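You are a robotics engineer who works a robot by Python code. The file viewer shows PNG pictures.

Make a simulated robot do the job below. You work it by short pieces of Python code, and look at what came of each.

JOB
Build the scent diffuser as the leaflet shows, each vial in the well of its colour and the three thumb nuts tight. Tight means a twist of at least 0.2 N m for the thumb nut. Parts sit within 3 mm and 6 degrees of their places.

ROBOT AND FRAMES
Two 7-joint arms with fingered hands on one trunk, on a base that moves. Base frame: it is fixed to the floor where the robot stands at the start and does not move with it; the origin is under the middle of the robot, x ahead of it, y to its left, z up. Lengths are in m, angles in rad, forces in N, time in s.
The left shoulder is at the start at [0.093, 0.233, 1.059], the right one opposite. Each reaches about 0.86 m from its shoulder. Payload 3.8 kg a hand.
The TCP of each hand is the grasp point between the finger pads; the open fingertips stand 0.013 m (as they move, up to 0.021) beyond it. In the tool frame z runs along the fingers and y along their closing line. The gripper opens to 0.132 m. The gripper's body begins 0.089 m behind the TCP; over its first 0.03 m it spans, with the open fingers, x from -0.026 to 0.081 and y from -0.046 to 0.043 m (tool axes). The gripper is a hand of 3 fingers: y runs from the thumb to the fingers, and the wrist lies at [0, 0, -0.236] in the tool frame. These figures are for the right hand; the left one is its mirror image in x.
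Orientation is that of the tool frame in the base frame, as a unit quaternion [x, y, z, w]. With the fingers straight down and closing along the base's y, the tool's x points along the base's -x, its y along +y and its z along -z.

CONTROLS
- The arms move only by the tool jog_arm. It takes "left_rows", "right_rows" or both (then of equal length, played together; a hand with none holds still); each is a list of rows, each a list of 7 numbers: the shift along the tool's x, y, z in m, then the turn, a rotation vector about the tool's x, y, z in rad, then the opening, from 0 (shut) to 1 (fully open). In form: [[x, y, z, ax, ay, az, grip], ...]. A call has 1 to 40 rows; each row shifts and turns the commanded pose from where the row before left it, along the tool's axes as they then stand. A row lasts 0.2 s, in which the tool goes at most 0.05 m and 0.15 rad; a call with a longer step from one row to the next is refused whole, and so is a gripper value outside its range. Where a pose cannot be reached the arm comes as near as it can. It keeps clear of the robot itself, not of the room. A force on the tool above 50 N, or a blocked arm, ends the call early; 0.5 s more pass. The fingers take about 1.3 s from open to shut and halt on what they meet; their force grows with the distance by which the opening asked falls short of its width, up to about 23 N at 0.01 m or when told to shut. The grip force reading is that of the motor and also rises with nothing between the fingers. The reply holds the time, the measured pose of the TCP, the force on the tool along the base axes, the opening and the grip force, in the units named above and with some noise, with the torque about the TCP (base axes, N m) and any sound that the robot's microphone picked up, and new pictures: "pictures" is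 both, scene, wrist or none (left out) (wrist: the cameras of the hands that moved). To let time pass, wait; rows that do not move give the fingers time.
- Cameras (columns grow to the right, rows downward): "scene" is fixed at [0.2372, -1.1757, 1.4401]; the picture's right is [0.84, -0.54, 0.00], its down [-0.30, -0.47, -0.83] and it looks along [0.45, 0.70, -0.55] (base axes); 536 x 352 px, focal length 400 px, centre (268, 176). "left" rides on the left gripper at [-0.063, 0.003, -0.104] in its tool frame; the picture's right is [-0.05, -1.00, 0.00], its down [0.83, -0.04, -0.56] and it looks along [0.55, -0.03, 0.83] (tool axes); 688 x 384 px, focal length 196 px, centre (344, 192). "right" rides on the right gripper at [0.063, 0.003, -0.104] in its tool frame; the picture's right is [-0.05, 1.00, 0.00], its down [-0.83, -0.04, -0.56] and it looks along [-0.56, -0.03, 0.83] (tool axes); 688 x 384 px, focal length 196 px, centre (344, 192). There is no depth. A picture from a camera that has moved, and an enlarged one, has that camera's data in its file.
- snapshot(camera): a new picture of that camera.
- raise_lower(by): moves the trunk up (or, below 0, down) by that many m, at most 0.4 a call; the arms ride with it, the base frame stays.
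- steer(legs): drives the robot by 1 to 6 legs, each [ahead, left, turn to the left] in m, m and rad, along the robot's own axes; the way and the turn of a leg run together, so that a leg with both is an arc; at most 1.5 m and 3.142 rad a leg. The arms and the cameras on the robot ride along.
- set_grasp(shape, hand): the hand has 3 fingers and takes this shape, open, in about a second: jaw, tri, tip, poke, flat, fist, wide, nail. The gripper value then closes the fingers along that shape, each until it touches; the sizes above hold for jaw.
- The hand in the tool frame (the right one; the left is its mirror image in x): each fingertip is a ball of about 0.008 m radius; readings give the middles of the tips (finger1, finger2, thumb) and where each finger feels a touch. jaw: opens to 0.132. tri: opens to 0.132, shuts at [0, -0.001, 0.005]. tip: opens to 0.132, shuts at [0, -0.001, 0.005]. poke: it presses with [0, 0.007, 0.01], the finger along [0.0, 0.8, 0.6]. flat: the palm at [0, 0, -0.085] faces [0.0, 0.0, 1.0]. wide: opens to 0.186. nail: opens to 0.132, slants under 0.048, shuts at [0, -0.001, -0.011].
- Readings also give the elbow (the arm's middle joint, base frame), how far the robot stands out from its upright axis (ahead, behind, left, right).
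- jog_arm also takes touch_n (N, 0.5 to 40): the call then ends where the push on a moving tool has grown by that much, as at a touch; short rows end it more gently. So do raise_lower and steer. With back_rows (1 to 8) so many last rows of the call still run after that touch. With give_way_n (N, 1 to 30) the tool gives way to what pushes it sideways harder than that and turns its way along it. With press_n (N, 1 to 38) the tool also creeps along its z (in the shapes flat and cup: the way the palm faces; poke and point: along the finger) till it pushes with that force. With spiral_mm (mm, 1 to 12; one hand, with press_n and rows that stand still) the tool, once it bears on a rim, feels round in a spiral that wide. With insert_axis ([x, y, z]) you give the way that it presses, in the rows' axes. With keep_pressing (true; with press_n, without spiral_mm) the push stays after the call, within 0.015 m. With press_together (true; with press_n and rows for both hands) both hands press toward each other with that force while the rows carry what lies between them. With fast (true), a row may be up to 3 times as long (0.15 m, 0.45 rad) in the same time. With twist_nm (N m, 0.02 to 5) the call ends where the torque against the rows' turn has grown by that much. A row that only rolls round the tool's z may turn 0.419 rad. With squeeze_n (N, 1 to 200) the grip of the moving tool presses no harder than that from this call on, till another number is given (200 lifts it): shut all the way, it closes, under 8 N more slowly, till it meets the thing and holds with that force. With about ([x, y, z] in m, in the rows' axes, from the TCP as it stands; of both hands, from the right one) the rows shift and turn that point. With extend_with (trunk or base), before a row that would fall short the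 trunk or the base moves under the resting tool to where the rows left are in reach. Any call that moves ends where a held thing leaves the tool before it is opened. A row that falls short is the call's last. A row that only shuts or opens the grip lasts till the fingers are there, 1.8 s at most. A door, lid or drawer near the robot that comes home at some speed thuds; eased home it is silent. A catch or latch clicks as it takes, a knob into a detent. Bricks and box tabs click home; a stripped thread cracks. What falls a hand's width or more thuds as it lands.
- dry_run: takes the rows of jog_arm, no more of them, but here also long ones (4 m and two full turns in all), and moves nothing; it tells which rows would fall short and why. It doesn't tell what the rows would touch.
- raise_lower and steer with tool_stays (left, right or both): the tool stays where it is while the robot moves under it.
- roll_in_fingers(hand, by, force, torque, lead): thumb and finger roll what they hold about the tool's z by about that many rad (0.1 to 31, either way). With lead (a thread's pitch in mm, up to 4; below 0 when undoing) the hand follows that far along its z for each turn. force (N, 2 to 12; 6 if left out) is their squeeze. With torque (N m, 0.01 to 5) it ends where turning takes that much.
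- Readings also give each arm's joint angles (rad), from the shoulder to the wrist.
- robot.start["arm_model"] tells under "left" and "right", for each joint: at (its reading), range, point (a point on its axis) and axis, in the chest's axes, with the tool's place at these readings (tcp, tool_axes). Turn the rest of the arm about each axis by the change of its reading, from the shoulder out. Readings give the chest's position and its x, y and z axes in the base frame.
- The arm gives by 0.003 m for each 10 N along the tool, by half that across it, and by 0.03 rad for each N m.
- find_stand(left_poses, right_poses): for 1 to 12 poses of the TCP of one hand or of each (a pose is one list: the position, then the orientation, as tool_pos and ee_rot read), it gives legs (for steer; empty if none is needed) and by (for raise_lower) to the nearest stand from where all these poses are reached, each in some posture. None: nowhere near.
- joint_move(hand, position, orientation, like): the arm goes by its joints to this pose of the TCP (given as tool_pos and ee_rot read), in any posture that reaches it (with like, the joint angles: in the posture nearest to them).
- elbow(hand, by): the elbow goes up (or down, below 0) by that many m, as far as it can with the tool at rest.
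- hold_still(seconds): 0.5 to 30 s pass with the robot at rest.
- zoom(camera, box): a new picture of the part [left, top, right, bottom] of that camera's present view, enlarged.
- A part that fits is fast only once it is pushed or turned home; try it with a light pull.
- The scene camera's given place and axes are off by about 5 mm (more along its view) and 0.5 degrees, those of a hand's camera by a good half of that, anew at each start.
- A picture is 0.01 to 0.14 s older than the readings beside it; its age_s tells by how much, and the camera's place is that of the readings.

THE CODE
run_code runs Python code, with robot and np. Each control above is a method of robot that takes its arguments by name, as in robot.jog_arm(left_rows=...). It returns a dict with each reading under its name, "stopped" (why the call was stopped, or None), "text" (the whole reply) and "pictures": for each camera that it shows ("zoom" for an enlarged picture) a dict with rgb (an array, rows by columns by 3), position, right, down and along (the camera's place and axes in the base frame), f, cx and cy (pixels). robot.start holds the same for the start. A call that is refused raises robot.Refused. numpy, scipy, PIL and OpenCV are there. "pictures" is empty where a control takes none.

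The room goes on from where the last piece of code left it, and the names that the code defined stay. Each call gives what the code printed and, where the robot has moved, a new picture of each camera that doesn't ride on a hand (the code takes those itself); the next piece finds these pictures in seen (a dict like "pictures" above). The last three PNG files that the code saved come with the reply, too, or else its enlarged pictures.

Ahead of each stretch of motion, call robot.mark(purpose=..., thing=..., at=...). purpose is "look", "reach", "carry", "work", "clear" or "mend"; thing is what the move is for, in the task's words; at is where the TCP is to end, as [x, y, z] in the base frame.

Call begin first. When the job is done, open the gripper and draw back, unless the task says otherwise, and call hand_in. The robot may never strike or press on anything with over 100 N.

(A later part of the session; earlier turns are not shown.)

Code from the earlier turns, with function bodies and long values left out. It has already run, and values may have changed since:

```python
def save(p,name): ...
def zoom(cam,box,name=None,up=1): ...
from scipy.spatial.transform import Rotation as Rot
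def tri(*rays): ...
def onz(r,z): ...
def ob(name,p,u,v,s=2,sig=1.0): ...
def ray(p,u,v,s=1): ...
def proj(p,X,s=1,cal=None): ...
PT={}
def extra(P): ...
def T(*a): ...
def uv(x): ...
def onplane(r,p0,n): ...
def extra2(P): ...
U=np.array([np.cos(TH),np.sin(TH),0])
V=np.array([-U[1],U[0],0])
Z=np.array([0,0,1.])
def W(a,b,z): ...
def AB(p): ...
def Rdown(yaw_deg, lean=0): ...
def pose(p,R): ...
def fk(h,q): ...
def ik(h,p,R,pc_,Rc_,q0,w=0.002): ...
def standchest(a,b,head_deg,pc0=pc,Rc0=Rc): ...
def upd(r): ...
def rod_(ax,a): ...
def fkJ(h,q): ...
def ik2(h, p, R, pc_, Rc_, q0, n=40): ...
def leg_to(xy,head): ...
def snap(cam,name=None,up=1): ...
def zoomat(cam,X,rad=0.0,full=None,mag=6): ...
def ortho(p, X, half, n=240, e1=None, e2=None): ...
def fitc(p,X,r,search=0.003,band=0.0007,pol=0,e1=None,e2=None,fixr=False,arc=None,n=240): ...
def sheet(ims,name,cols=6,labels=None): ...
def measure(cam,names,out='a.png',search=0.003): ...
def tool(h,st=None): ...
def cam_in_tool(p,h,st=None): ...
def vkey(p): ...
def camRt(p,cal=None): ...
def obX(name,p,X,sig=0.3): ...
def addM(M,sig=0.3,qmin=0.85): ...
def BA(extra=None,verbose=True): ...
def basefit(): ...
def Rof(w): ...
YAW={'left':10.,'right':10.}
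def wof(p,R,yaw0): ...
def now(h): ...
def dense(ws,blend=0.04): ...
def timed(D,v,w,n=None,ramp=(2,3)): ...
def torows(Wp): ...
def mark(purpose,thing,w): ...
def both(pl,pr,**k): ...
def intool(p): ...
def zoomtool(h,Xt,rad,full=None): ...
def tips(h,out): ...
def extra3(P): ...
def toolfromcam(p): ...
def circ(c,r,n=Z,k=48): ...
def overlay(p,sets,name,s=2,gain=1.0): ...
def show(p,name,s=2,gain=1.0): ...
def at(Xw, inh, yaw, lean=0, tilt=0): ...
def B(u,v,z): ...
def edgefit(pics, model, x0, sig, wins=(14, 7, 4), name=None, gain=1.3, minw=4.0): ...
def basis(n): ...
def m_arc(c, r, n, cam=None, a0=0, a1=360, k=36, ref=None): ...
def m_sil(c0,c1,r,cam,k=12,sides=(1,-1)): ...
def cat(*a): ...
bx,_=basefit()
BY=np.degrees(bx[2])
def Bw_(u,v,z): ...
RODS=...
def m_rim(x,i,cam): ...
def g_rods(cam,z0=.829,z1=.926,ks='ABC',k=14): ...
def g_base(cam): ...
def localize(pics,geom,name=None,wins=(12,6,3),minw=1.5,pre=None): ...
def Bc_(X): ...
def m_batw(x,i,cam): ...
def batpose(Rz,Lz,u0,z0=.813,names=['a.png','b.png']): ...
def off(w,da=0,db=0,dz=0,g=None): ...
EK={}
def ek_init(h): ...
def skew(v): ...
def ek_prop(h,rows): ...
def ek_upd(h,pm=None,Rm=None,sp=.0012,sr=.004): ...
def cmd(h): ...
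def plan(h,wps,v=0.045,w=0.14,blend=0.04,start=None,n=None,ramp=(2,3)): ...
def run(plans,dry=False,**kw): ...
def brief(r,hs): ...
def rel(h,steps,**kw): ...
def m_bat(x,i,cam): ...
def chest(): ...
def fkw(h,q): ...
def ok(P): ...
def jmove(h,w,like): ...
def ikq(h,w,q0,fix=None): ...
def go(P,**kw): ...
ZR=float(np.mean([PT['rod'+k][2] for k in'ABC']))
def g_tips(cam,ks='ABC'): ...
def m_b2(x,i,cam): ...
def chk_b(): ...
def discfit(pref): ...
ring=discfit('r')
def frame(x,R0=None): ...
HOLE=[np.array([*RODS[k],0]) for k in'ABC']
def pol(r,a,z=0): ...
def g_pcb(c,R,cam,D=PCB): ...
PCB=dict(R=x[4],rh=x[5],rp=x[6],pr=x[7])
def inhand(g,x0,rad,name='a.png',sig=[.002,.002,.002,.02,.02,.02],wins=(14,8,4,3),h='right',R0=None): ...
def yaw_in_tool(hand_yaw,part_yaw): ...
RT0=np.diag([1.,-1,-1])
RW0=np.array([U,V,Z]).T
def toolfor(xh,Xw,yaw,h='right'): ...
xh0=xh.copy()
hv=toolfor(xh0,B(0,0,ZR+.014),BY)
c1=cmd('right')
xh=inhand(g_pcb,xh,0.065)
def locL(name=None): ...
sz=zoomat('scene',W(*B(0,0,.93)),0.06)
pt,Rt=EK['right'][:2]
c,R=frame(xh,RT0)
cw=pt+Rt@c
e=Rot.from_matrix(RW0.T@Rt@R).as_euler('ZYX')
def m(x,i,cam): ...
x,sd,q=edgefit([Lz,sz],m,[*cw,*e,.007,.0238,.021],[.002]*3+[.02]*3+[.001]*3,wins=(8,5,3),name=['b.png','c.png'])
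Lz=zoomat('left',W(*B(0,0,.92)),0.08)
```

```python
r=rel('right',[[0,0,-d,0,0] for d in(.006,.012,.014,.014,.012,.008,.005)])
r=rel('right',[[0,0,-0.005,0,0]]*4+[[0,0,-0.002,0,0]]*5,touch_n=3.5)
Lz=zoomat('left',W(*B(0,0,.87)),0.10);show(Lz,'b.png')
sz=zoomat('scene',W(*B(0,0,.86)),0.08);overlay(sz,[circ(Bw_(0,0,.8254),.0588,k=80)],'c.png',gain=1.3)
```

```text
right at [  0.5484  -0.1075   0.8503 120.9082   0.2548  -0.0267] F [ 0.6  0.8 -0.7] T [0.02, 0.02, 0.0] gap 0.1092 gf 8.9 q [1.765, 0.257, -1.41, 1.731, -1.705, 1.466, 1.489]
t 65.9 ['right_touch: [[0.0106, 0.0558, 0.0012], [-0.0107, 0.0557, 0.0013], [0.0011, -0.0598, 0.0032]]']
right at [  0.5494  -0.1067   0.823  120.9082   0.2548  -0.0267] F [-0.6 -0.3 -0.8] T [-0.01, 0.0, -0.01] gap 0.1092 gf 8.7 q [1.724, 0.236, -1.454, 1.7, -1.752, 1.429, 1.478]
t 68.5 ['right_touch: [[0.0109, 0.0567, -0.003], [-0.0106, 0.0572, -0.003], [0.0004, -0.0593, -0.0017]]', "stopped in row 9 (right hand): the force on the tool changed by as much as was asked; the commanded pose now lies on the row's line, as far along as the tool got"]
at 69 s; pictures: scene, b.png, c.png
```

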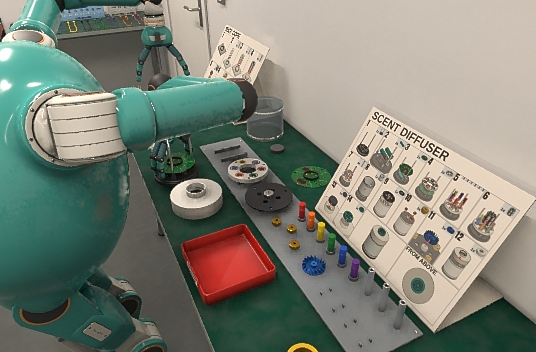

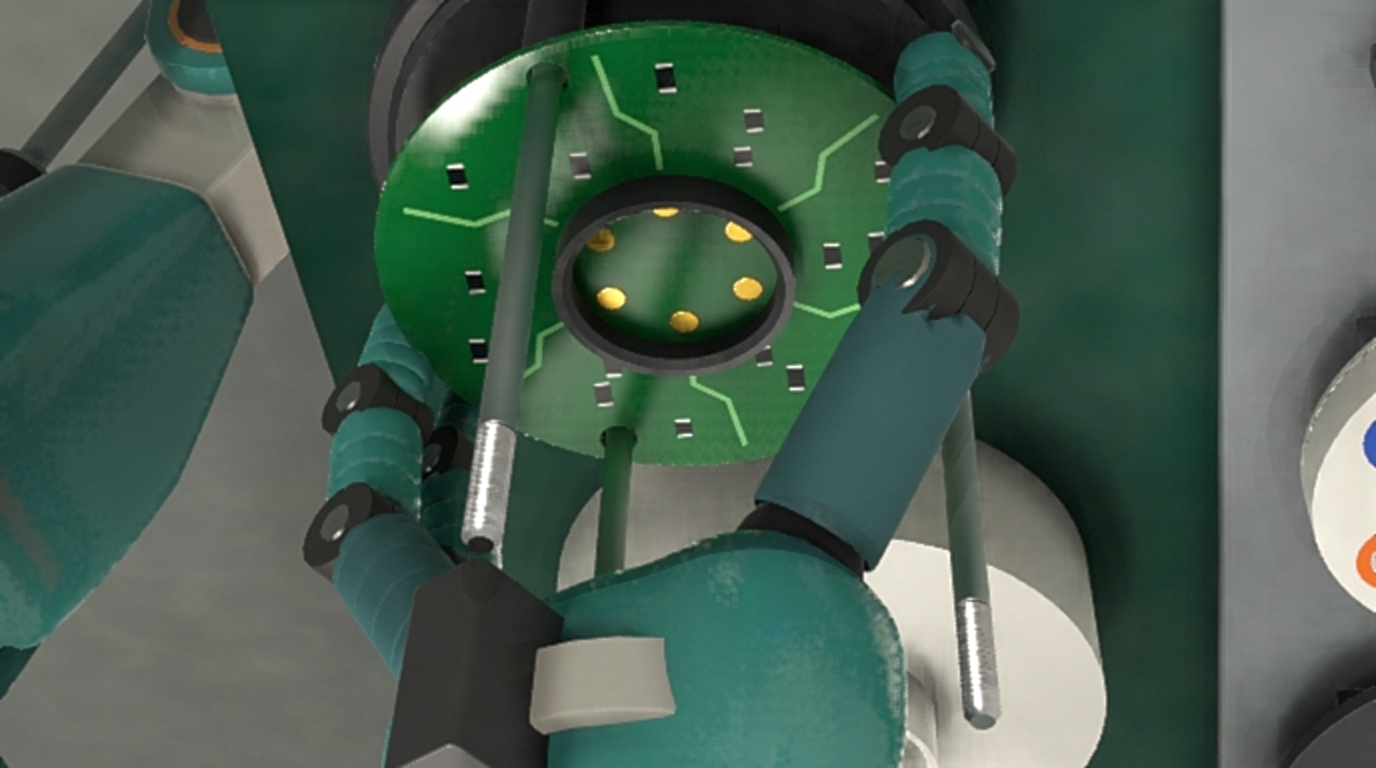

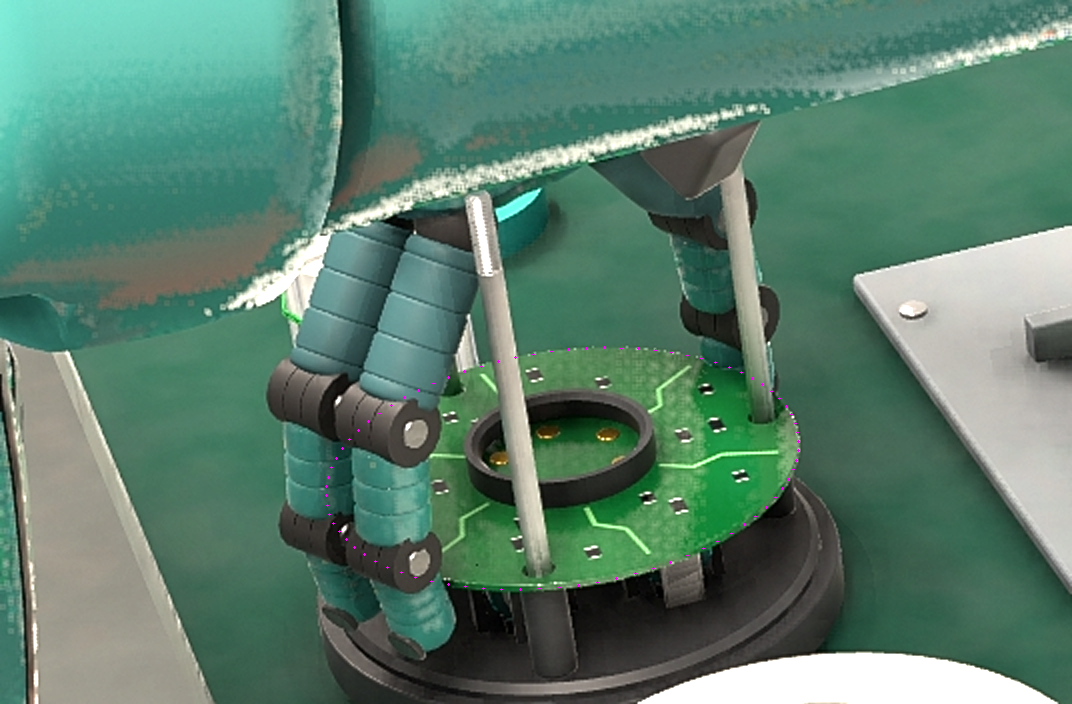

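```python
c0=cmd('right'); mark('clear','circuit board',(c0[0],c0[1],.96)); w0=np.r_[c0,0]
Wp=np.array([w0,off(w0,0,0,0,1.0)]+[off(w0,0,0,d,1.0) for d in(.008,.025,.05,.08,.11,.135)])
r=go({'right':Wp})
g=(ring[0],ring[1],.855,122+ring[3],0,0,1.0)
mark('reach','well ring',(g[0],g[1],.8085))
c1=cmd('right')
r=go({'right':plan('right',[off(c1,.02,-.01,.015),(g[0]-.01,g[1]+.005,.96,g[3],0,0,1.0),g],blend=[.02,.06])})
Rz=zoomat('right',W(*ring[:3]),0.07)
RING=dict(R=.0588,ri=.026,rw=.041,H=.013)
def g_ring(c,R,cam,D=RING):
    n=R[:,2]
    return cat(m_arc(c,D['R'],n,cam,100,260,k=40),m_arc(c,D['ri'],n,cam,-70,70,k=20),*[m_arc(c+R@pol(D['rw'],30+60*k),.0129,n,cam,k=24) for k in range(6)],*[m_arc(c+R@h,.0042,n,cam,-70,70,k=8) for h in HOLE])
def m(x,i,cam): return g_ring(*frame([*x[:4],0,0]),cam,dict(R=x[4],ri=x[5],rw=x[6]))
x,sd,q=edgefit([Rz],m,[*W(*ring[:3]),np.radians(ring[3]),.0588,.026,.041],[.002,.002,.002,.02,.001,.001,.0001],wins=(12,8,4,3),name=['a.png'])
print(AB(x[:3]),np.degrees(x[3]),x[4:],sd,q); RING.update(R=x[4],ri=x[5],rw=x[6]); xp=x
pt,Rt=toolfromcam(Rz);print(wof(pt,Rt,120),cmd('right'),'rel',AB(x[:3]-pt))
Lz=zoomat('left',W(*B(0,0,.86)),0.09);show(Lz,'b.png')
```

```text
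right at [  0.5473  -0.1075   0.9569 120.9079   0.3514  -0.0883] F [ 0.1 -0.1  0.9] T [0.03, 0.0, 0.01] gap 0.1318 gf 0.0 q [1.916, 0.309, -1.237, 1.761, -1.517, 1.606, 1.497]
t 71.2 []
right at [  0.737   -0.2176   0.8557 121.4178  -0.352    0.0868] F [-0.9 -0.4  0.2] T [-0.01, 0.03, 0.02] gap 0.1318 gf 0.1 q [1.651, 0.618, -1.316, 1.543, -1.672, 1.487, 0.904]
t 73.6 []
[ 0.7375 -0.2154  0.8112] -0.25112001439948306 [0.0588 0.027  0.041 ] [0.0001 0.0001 0.0003 0.0015 0.0002 0.0001 0.0001] (0.94, 0.21)
[  0.7359  -0.2177   0.856  121.4715  -0.2653   0.1821] [  0.7374  -0.2164   0.8552 121.6466  -0.0232   0.0084] rel [ 0.0016  0.0023 -0.0448]
at 74 s; pictures: scene, a.png, b.png
```

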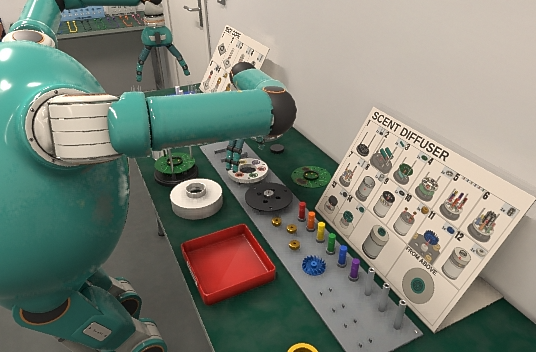

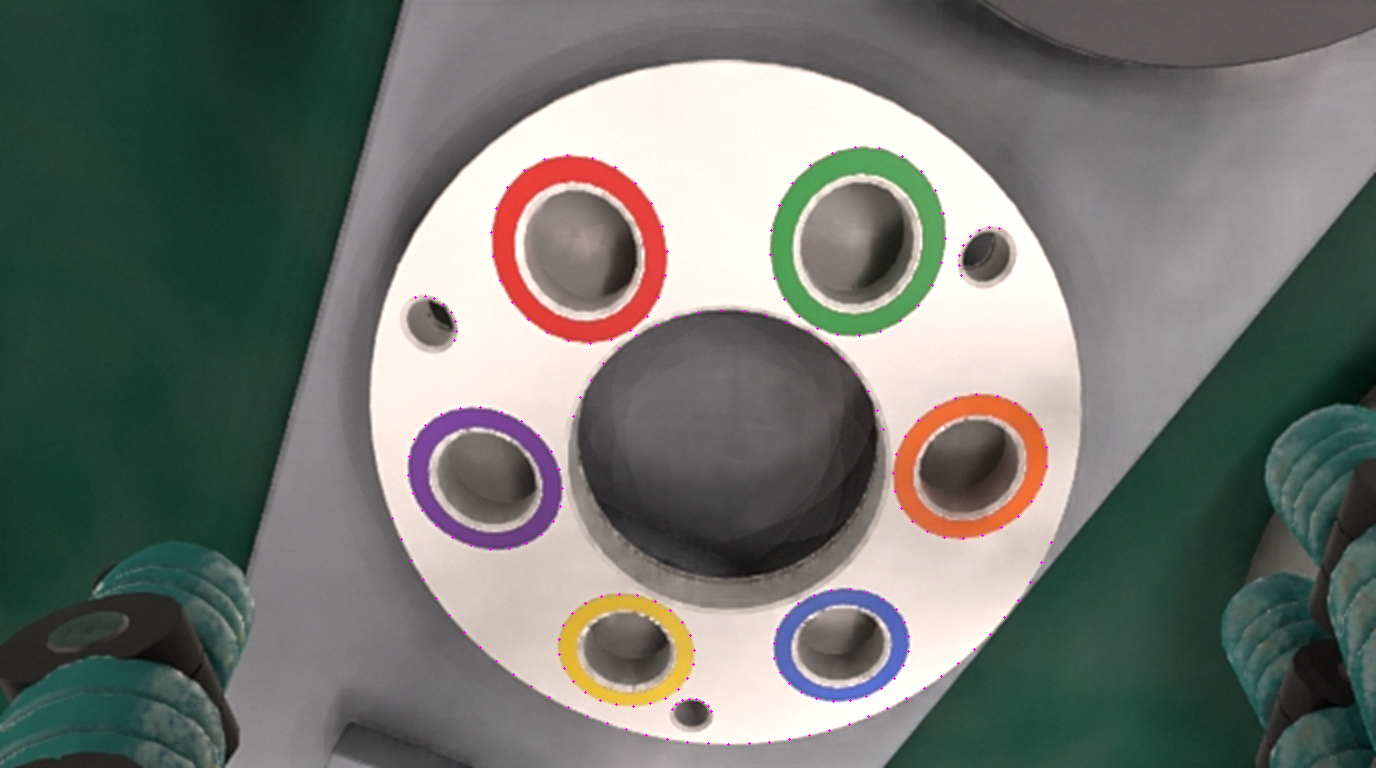

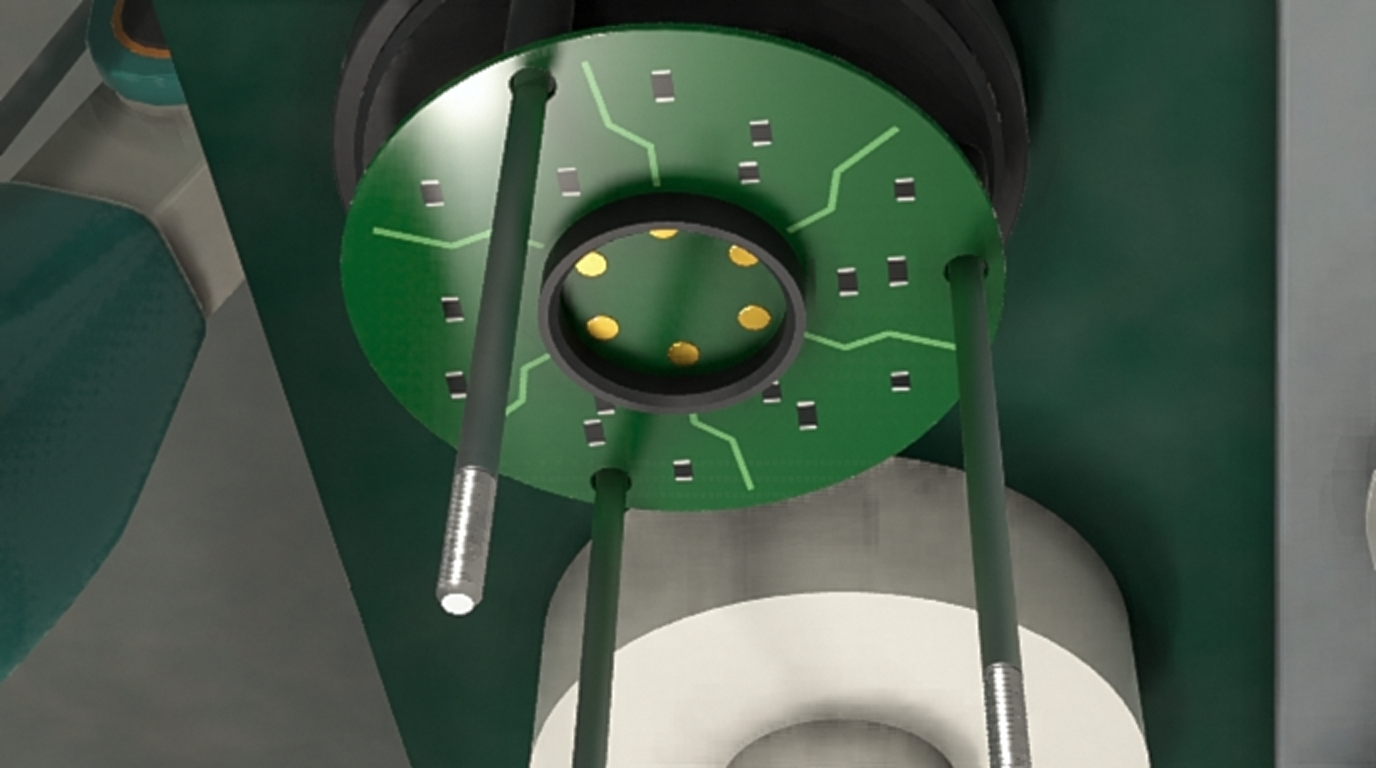

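```python
c1=cmd('right'); d=AB(xp[:3]-pt)
P=plan('right',[off(c1,d[0],d[1],d[2]-.0015,0.97)+[0,0,0,0,.2,-.15,0]],v=.022)
P=np.vstack([P,np.r_[P[-1][:6],0.0]])
r=go({'right':P},squeeze_n=10)
xh=inhand(g_ring,[0,0,-.0015,yaw_in_tool(121.5,-.25),0,0],0.065)
xh0=xh.copy(); xh0[4:]=0
hv=toolfor(xh0,B(0,0,ZR+.013+.012),BY); print(hv)
mark('carry','well ring',(hv[0],hv[1],.838))
c1=cmd('right')
r=go({'right':plan('right',[off(c1,0,0,.17),off(hv,.0,0,.025),hv],blend=[.07,.015],v=.04)})
xh=inhand(g_ring,xh,0.065)
def locL(name=None,z0=.845):
    Lz0=zoomat('left',W(.555,-.108,.86),0.085); localize([Lz0],lambda c,i:cat(g_rods(c,z0,.912),g_tips(c,'A'),m_arc(Bw_(0,0,.7936),.0659,Z,c,-110,110,40),m_arc(Bw_(0,0,.8254),.0588,Z,c,90,270,40)),name=[name]); return Lz0
def predicted(xh,h='right'):
    pt,Rt=EK[h][:2]; c,R=frame(xh,RT0); cw=pt+Rt@c; e=Rot.from_matrix(RW0.T@Rt@R).as_euler('ZYX'); print('predicted',Bc_(cw),np.degrees(e)); return np.r_[cw,e]
locL()
Lz=zoomat('left',W(*B(0,0,.955)),0.07); sz=zoomat('scene',W(*B(0,0,.94)),0.06)
def m(x,i,cam):
    c,R=frame(x); n=R[:,2]; return cat(g_ring(c,R,cam),m_arc(c-n*x[6],.0585,n,cam,-70,70,k=30),m_arc(c,.0585,n,cam,-70,70,k=30))
x,sd,q=edgefit([Lz,sz],m,[*predicted(xh),.013],[.002]*3+[.02]*3+[.001],wins=(8,5,3),name=['b.png','c.png'])
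print('seen',Bc_(x[:3]),np.degrees(x[3:6]),x[6:],sd,q,BY)
```

```text
right at [  0.7384  -0.214    0.8089 121.7342   0.097   -0.0609] F [-0.3  0.8  0.6] T [-0.02, 0.02, 0.01] gap 0.114 gf 9.8 q [1.588, 0.574, -1.356, 1.485, -1.738, 1.414, 0.88]
t 76.5 ['right_touch: [[0.011, 0.0577, 0.0061], [-0.0116, 0.0566, 0.0052], [0.0012, -0.0588, 0.0023]]']
in hand [ 0.001  -0.0001 -0.0018] [-302.01    0.05   -0.07] sd [0.068  0.0559 0.1185] [0.08 0.14 0.14] (0.96, 0.02)
[  0.549   -0.1064   0.9533 120.5454   0.       0.    ]
right at [  0.5496  -0.1067   0.9535 120.4951   0.0964  -0.062 ] F [-0.1 -0.2  0.6] T [-0.02, 0.02, -0.01] gap 0.1128 gf 9.9 q [1.908, 0.305, -1.237, 1.749, -1.522, 1.606, 1.492]
t 79.5 ['right_touch: [[0.0108, 0.0583, 0.0048], [-0.0112, 0.0568, 0.0055], [0.001, -0.0589, 0.0008]]']
in hand [ 0.0009 -0.0003 -0.0018] [-302.08   -0.59   -1.17] sd [0.0717 0.0577 0.1231] [0.08 0.14 0.15] (0.93, 0.22)
view left [ 1.21 -0.14  0.04  0.57  0.67  0.09] sd [0.42 0.5  0.52 1.17 1.04 1.36] (0.59, 0.28)
predicted [0.0002 0.0002 0.9552] [-1.5334 -0.5898 -1.1606]
seen [0.0002 0.0007 0.9562] [-1.3623 -0.5403 -1.2219] [0.013] [0.0001 0.0001 0.0001 0.0017 0.0013 0.0011 0.0001] (0.62, 0.38) -1.463823656321169
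at 80 s; pictures: scene, a.png, b.png, c.png
```

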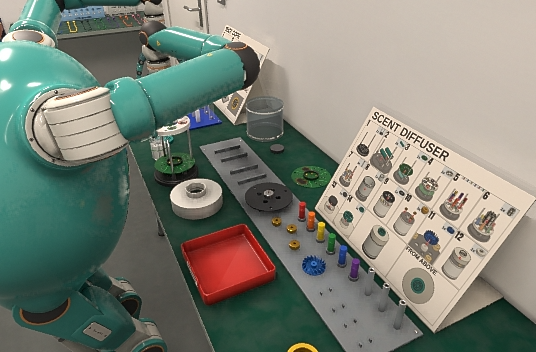

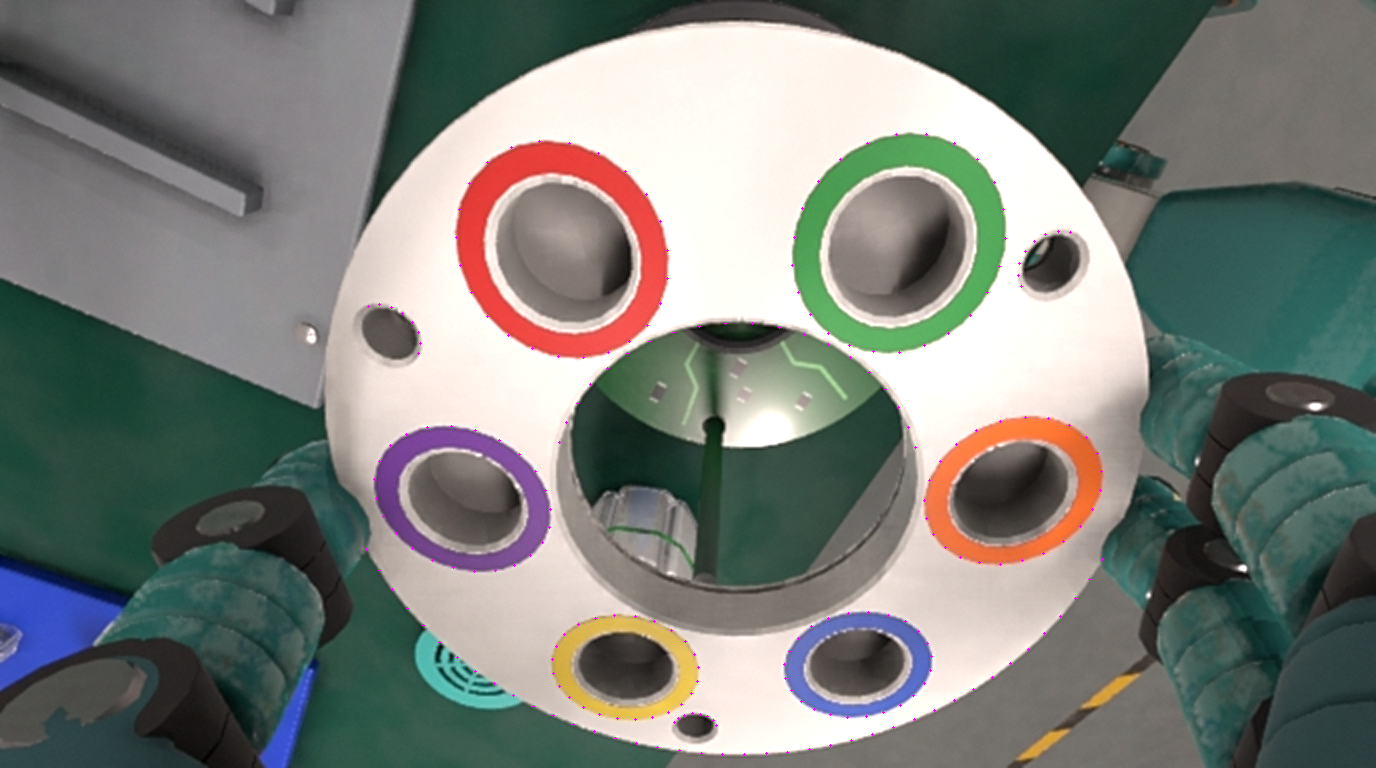

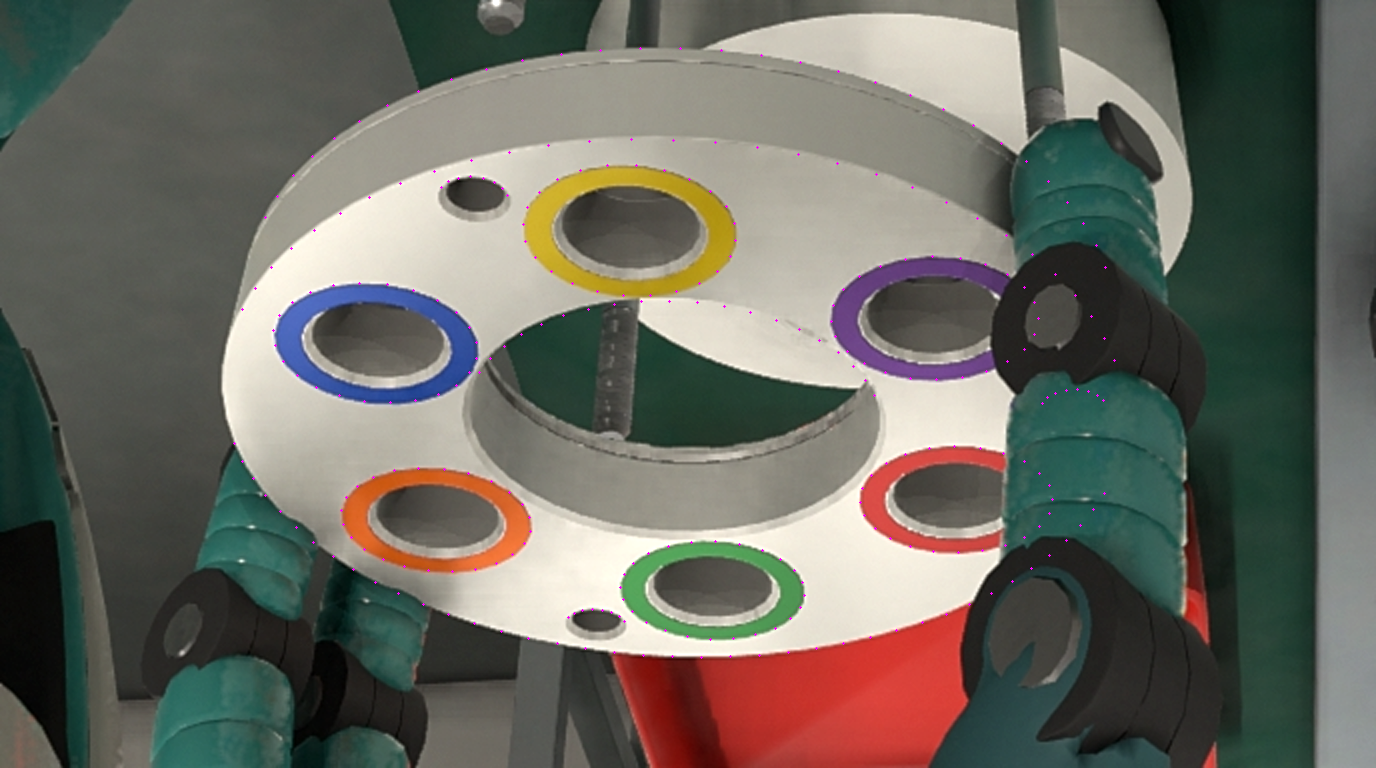

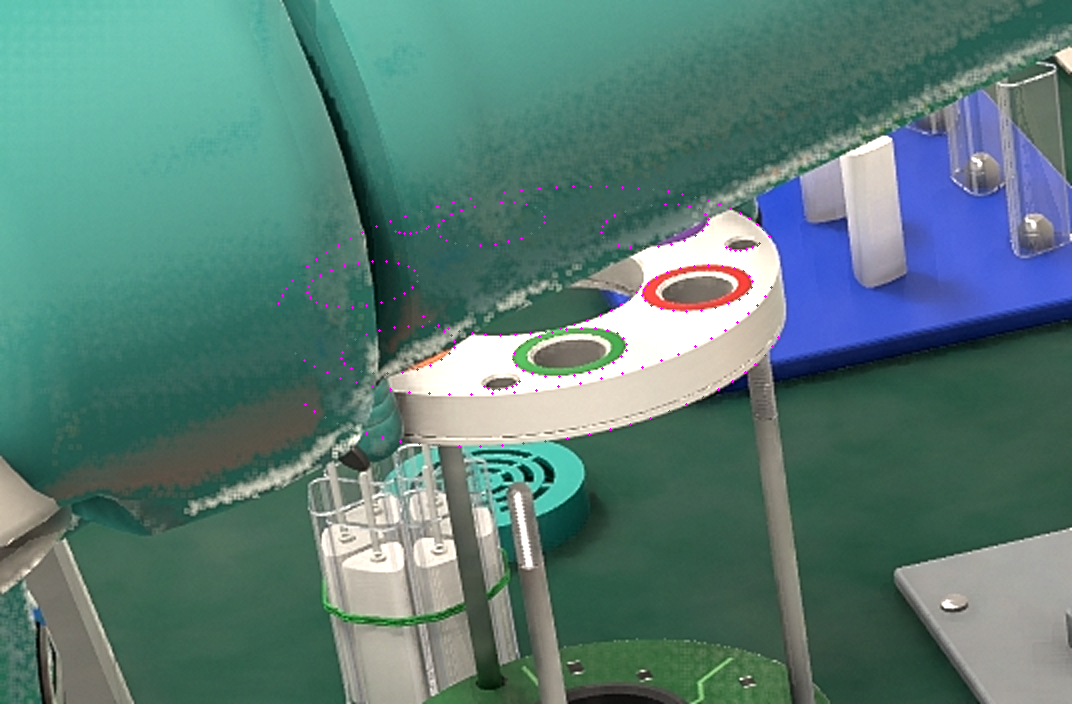

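```python
def corrected(x,Xw,yaw,h='right'):
    c,R=frame(x); Rd=RW0@Rot.from_euler('Z',np.radians(yaw)).as_matrix(); D=Rd@R.T; pt,Rt=EK[h][:2]
    return wof(W(*Xw)+D@(pt-c),D@Rt,YAW[h])
t1=corrected(x,B(0,0.0001,ZR+.013+.006),BY); print(cmd('right'),t1)
w0=np.r_[cmd('right'),0]; w1=np.r_[t1,0]
r=go({'right':np.array([w0,(w0+w1)/2,w1]+[off(w1,0,0,-d) for d in(.003,.006,.009,.013,.018,.023)])},touch_n=3)
xh2=inhand(g_ring,xh,0.065)
Lz=zoomat('left',W(*B(0,0,.92)),0.08);show(Lz,'b.png')
```

```text
[  0.5491  -0.1065   0.9533 120.5424   0.0045  -0.0054] [  0.5488  -0.1071   0.9463 120.4443   0.1917  -1.3283]
right at [  0.5496  -0.1067   0.9226 120.6516   0.1802  -1.2043] F [-0.2  0.1 -1.5] T [-0.01, 0.01, 0.01] gap 0.1128 gf 10.5 q [1.854, 0.304, -1.281, 1.766, -1.585, 1.553, 1.492]
t 81.5 ['right_touch: [[0.0105, 0.0579, 0.0049], [-0.0112, 0.0574, 0.0057], [0.0013, -0.0583, 0.001]]']
in hand [ 0.0009 -0.0003 -0.0018] [-302.07   -0.56   -1.17] sd [0.0671 0.0543 0.1156] [0.08 0.14 0.14] (0.97, 0.24)
at 82 s; pictures: scene, a.png, b.png
```

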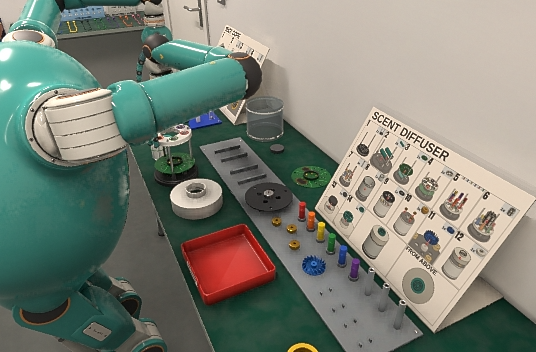

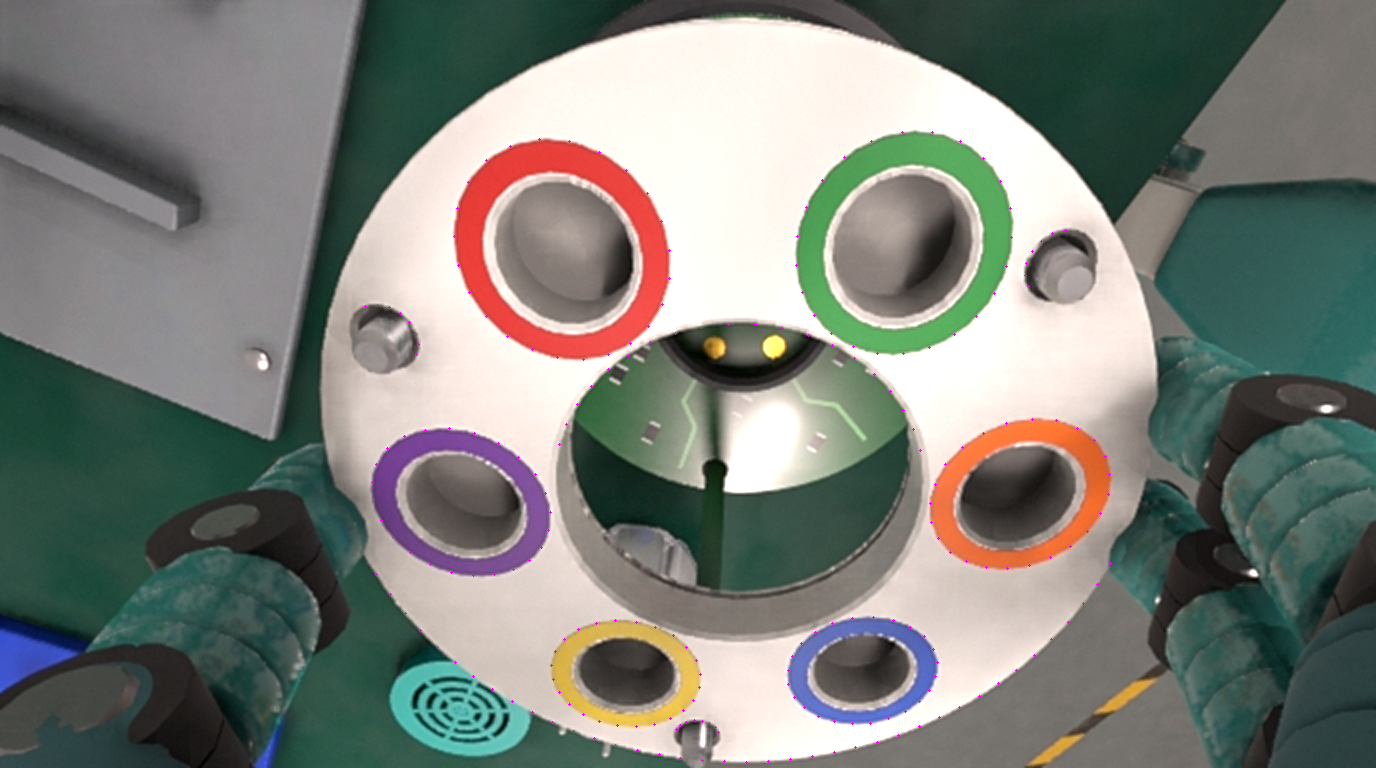

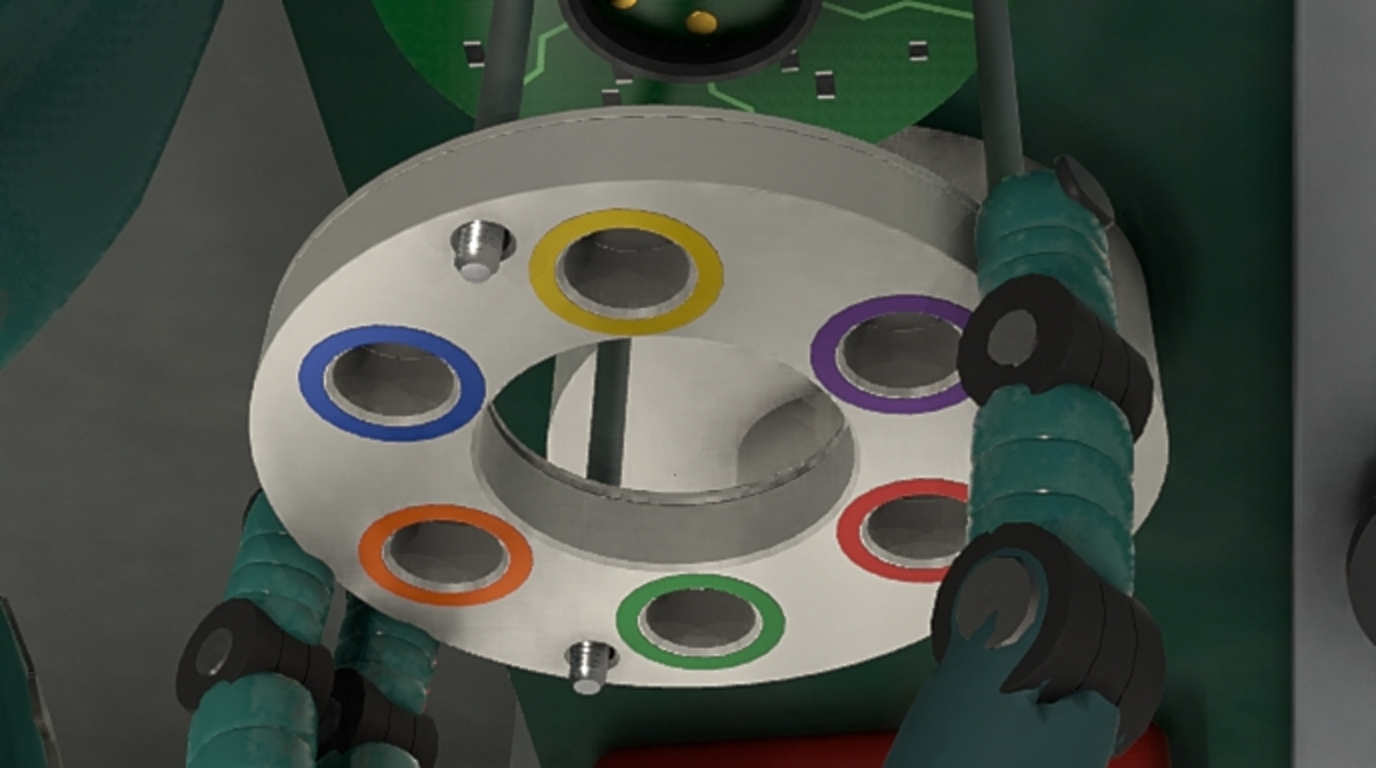

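```python
r=rel('right',[[0,0,-d,0,0] for d in(.006,.012,.014,.014,.012,.008,.005)])
r=rel('right',[[0,0,-0.005,0,0]]*2+[[0,0,-0.002,0,0]]*5,touch_n=3.5)
locL()
Lz=zoomat('left',W(*B(0,0,.84)),0.07); sz=zoomat('scene',W(*B(0,0,.84)),0.06)
def m(x,i,cam):
    c,R=frame(x); n=R[:,2]; return cat(g_ring(c,R,cam),m_arc(c,.0585,n,cam,-70,70,k=30))
x,sd,q=edgefit([Lz,sz],m,[*Bw_(0,0,.8384),bx[2],0,0],[.002]*3+[.02]*3,wins=(8,5,3),name=['b.png','c.png'])
print('seen',Bc_(x[:3]),np.degrees(x[3:6]),sd,q)
def handcaps(gap,yc=0.):
    # capsules (p0,p1,r) of the jaw shape in the tool frame, from the measured joints
    yf=gap/2+.008; yt=gap/2+.009; C=[]
    f3=.034+(yf-.016)*.62; f2=.0475+(yf-.016)*.16; t3=.028+(yt-.016)*.85; t2=.050+(yt-.016)*.24
    for sx in(.012,-.012):
        P=[np.array(p) for p in((sx,yf,.005),(sx,f3,-.012),(sx,f2,-.046),(sx,.033,-.09))]; C+=[(P[0],P[1],.0085),(P[1],P[2],.010),(P[2],P[3],.0115)]
    P=[np.array(p) for p in((0,-yt,.004),(0,-t3,-.015),(0,-t2,-.046),(0,-.033,-.09))]; C+=[(P[0],P[1],.0095),(P[1],P[2],.011),(P[2],P[3],.013)]
    return C
def clear(w,caps,obst):
    # obst: (a,b,ztop,r) upright cylinders; the hand comes straight down to w
    R=Rof(w); p=W(*w[:3]); best=1
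    for p0,p1,r in caps:
        Q=np.array([AB(p+R@(p0+(p1-p0)*t)) for t in np.linspace(0,1,9)])
        for a,b,zt,ro in obst:
            dh=np.maximum(np.hypot(Q[:,0]-a,Q[:,1]-b)-ro,0); best=min(best,(np.hypot(dh,np.maximum(Q[:,2]-zt,0))-r).min())
    return best
WELL=dict(p=30,y=90,b=150,o=210,g=270,r=330)
def well(k,z=.8384): return B(*pol(.041,WELL[k])[:2],z)
rodobs=[(*B(*RODS[k],0)[:2],ZR,.003) for k in'ABC']
placed=[]
for k in'obyprg':
    out=[]
    for yw in range(30,271,15):
        w=at(well(k,.872),[0,.003,.005],yw); out.append(int(round(1000*clear(w,handcaps(.020),rodobs+placed))))
    print(k,dict(zip(range(30,271,15),out))); placed.append((*well(k)[:2],.877,.008))
```

```text
right at [  0.5504  -0.1078   0.8533 120.5902   0.1178  -1.3019] F [ 0.7 -0.  -1.2] T [0.04, -0.04, 0.06] gap 0.1117 gf 9.7 q [1.752, 0.265, -1.391, 1.737, -1.709, 1.464, 1.484]
t 83.2 ['right_touch: [[0.0112, 0.0569, 0.0057], [-0.0109, 0.0573, 0.0068], [0.0012, -0.0593, 0.0011]]']
right at [  0.5487  -0.1072   0.8382 120.5902   0.1178  -1.3019] F [-1.2  0.8  1. ] T [-0.03, -0.01, 0.05] gap 0.1116 gf 9.8 q [1.73, 0.257, -1.415, 1.723, -1.735, 1.443, 1.478]
t 85.0 ['right_touch: [[0.0111, 0.0572, 0.0053], [-0.0118, 0.0572, 0.0046], [0.001, -0.0589, 0.0008]]', "stopped in row 7 (right hand): the force on the tool changed by as much as was asked; the commanded pose now lies on the row's line, as far along as the tool got"]
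view left [ 1.22  0.18 -0.6   0.29  0.29 -0.47] sd [0.43 0.5  0.65 1.27 1.15 1.35] (0.34, 0.63)
seen [0.0004 0.0003 0.8401] [-1.3771  0.0335 -0.0693] [0.0001 0.0001 0.0001 0.0017 0.002  0.0015] (0.67, 0.22)
o {30: -11, 45: -6, 60: 3, 75: 11, 90: 17, 105: 20, 120: 15, 135: 10, 150: 6, 165: 0, 180: -7, 195: -10, 210: -1, 225: -9, 240: -8, 255: 0, 270: 5}
b {30: 6, 45: 11, 60: 16, 75: 20, 90: 16, 105: 10, 120: 1, 135: -7, 150: -11, 165: -3, 180: 3, 195: -1, 210: -1, 225: 2, 240: 8, 255: 9, 270: 4}
y {30: -8, 45: -6, 60: -1, 75: -3, 90: -8, 105: -8, 120: -6, 135: -1, 150: -1, 165: 2, 180: 8, 195: 5, 210: 0, 225: -5, 240: -9, 255: -8, 270: -3}
p {30: -9, 45: -9, 60: -2, 75: -1, 90: -1, 105: 2, 120: 8, 135: 7, 150: 2, 165: -3, 180: -7, 195: -8, 210: -3, 225: -3, 240: -9, 255: -7, 270: -3}
r {30: -1, 45: 2, 60: 8, 75: 12, 90: 3, 105: 0, 120: -4, 135: -10, 150: -8, 165: -1, 180: -2, 195: 0, 210: 6, 225: 11, 240: 6, 255: 1, 270: -3}
g {30: -1, 45: -2, 60: -7, 75: -8, 90: -7, 105: -2, 120: -2, 135: -7, 150: -8, 165: -7, 180: -2, 195: 3, 210: 5, 225: 0, 240: -2, 255: 0, 270: -4}
at 85 s; pictures: scene, b.png, c.png
```

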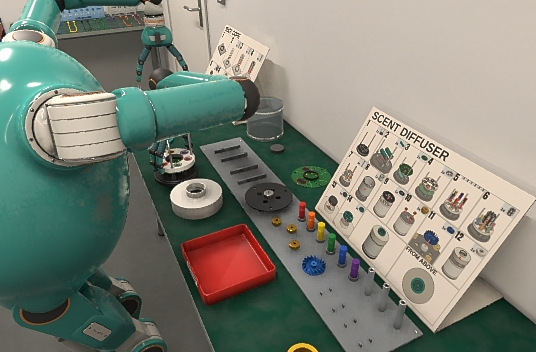

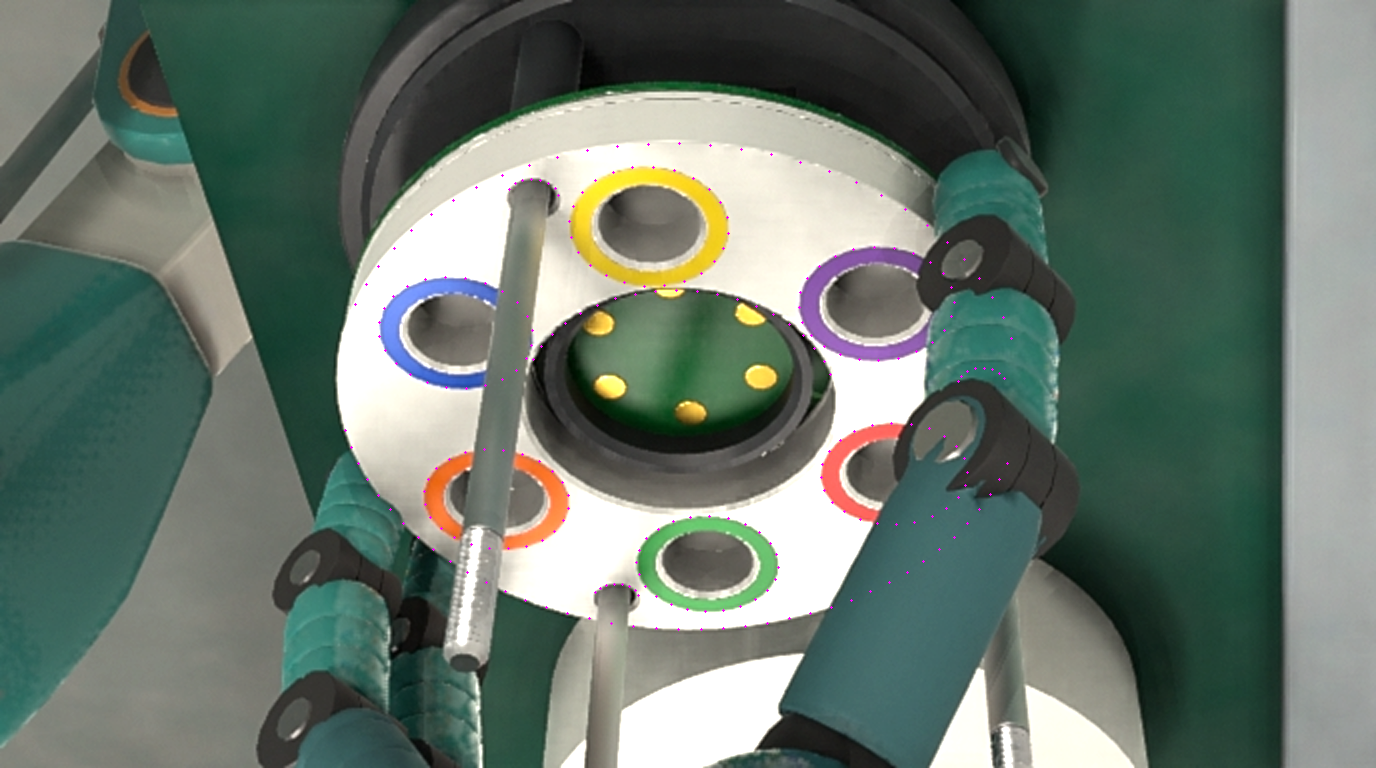

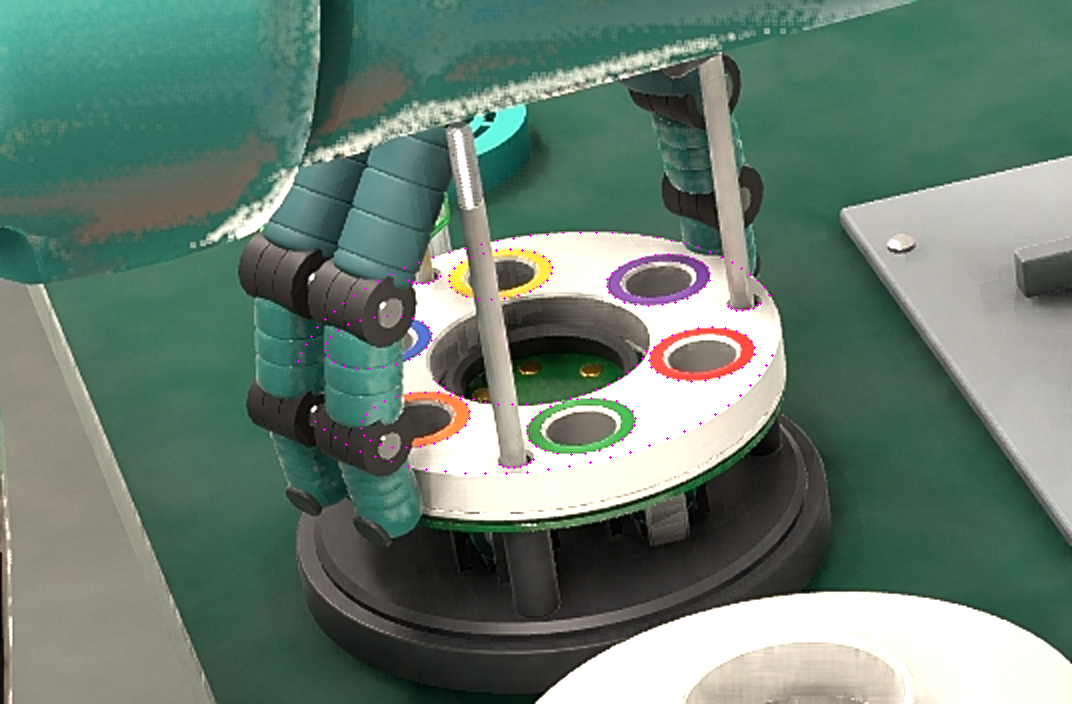

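```python
c0=cmd('right'); mark('clear','well ring',(c0[0],c0[1],.96)); w0=np.r_[c0,0]
Wp=np.array([w0,off(w0,0,0,0,1.0)]+[off(w0,0,0,d,1.0) for d in(.008,.025,.05,.08,.105,.125)])
r=go({'right':Wp})
v0=AB(PT['v_r']); dv=(AB(PT['v_y'])-v0)/2; print(v0,dv,AB(PT['v_o']))
VIAL={k:v0+np.array([-.00025,-.044,0])*i for i,k in enumerate('roygbp')}
g=(*VIAL['o'][:2],.875,90,0,0,.26)
mark('reach','orange vial',(g[0],g[1],.836))
c1=cmd('right')
r=go({'right':plan('right',[off(c1,.03,-.02,.015),(.74,-.40,.96,95,0,0,.3),(g[0],g[1],.92,90,0,0,.26),g],blend=[.02,.10,.04])})
Rz=zoomat('right',W(*VIAL['o'])-Z*.02,0.06);show(Rz,'a.png')
locL()
Lz=zoomat('left',W(*B(0,0,.84)),0.07); sz=zoomat('scene',W(*B(0,0,.84)),0.06)
x,sd,q=edgefit([Lz,sz],m,[*Bw_(0,0,.840),bx[2],0,0],[.002]*3+[.02]*3,wins=(8,5,3),name=['b.png',None])
print('seen',Bc_(x[:3]),np.degrees(x[3:6]),sd,q); XRING=x
```

```text
right at [  0.5501  -0.1079   0.9623 120.5902   0.1178  -1.3019] F [-0.7 -0.8 -1.1] T [-0.03, -0.02, 0.01] gap 0.1311 gf 0.0 q [1.908, 0.323, -1.216, 1.763, -1.515, 1.606, 1.491]
t 87.7 []
[ 0.7768 -0.4658  0.8353] [-0.     -0.0437 -0.    ] [ 0.7767 -0.5099  0.8354]
right at [ 0.7773 -0.5094  0.8744 90.0004  0.3322  0.1449] F [-0.5 -0.1  1.3] T [-0.01, 0.02, 0.01] gap 0.0346 gf 0.1 q [1.375, 1.361, -1.169, 1.819, -1.585, 1.41, 0.96]
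t 91.0 []
view left [ 1.16  0.04 -0.55  0.31  0.58 -0.14] sd [0.43 0.49 0.55 1.26 1.11 1.3 ] (0.47, 0.45)
seen [0.0005 0.0003 0.8399] [-1.4326  0.1415 -0.1913] [0.0001 0.0003 0.0003 0.0021 0.0025 0.0021] (0.39, 0.24)
at 91 s; pictures: scene, a.png, b.png
```

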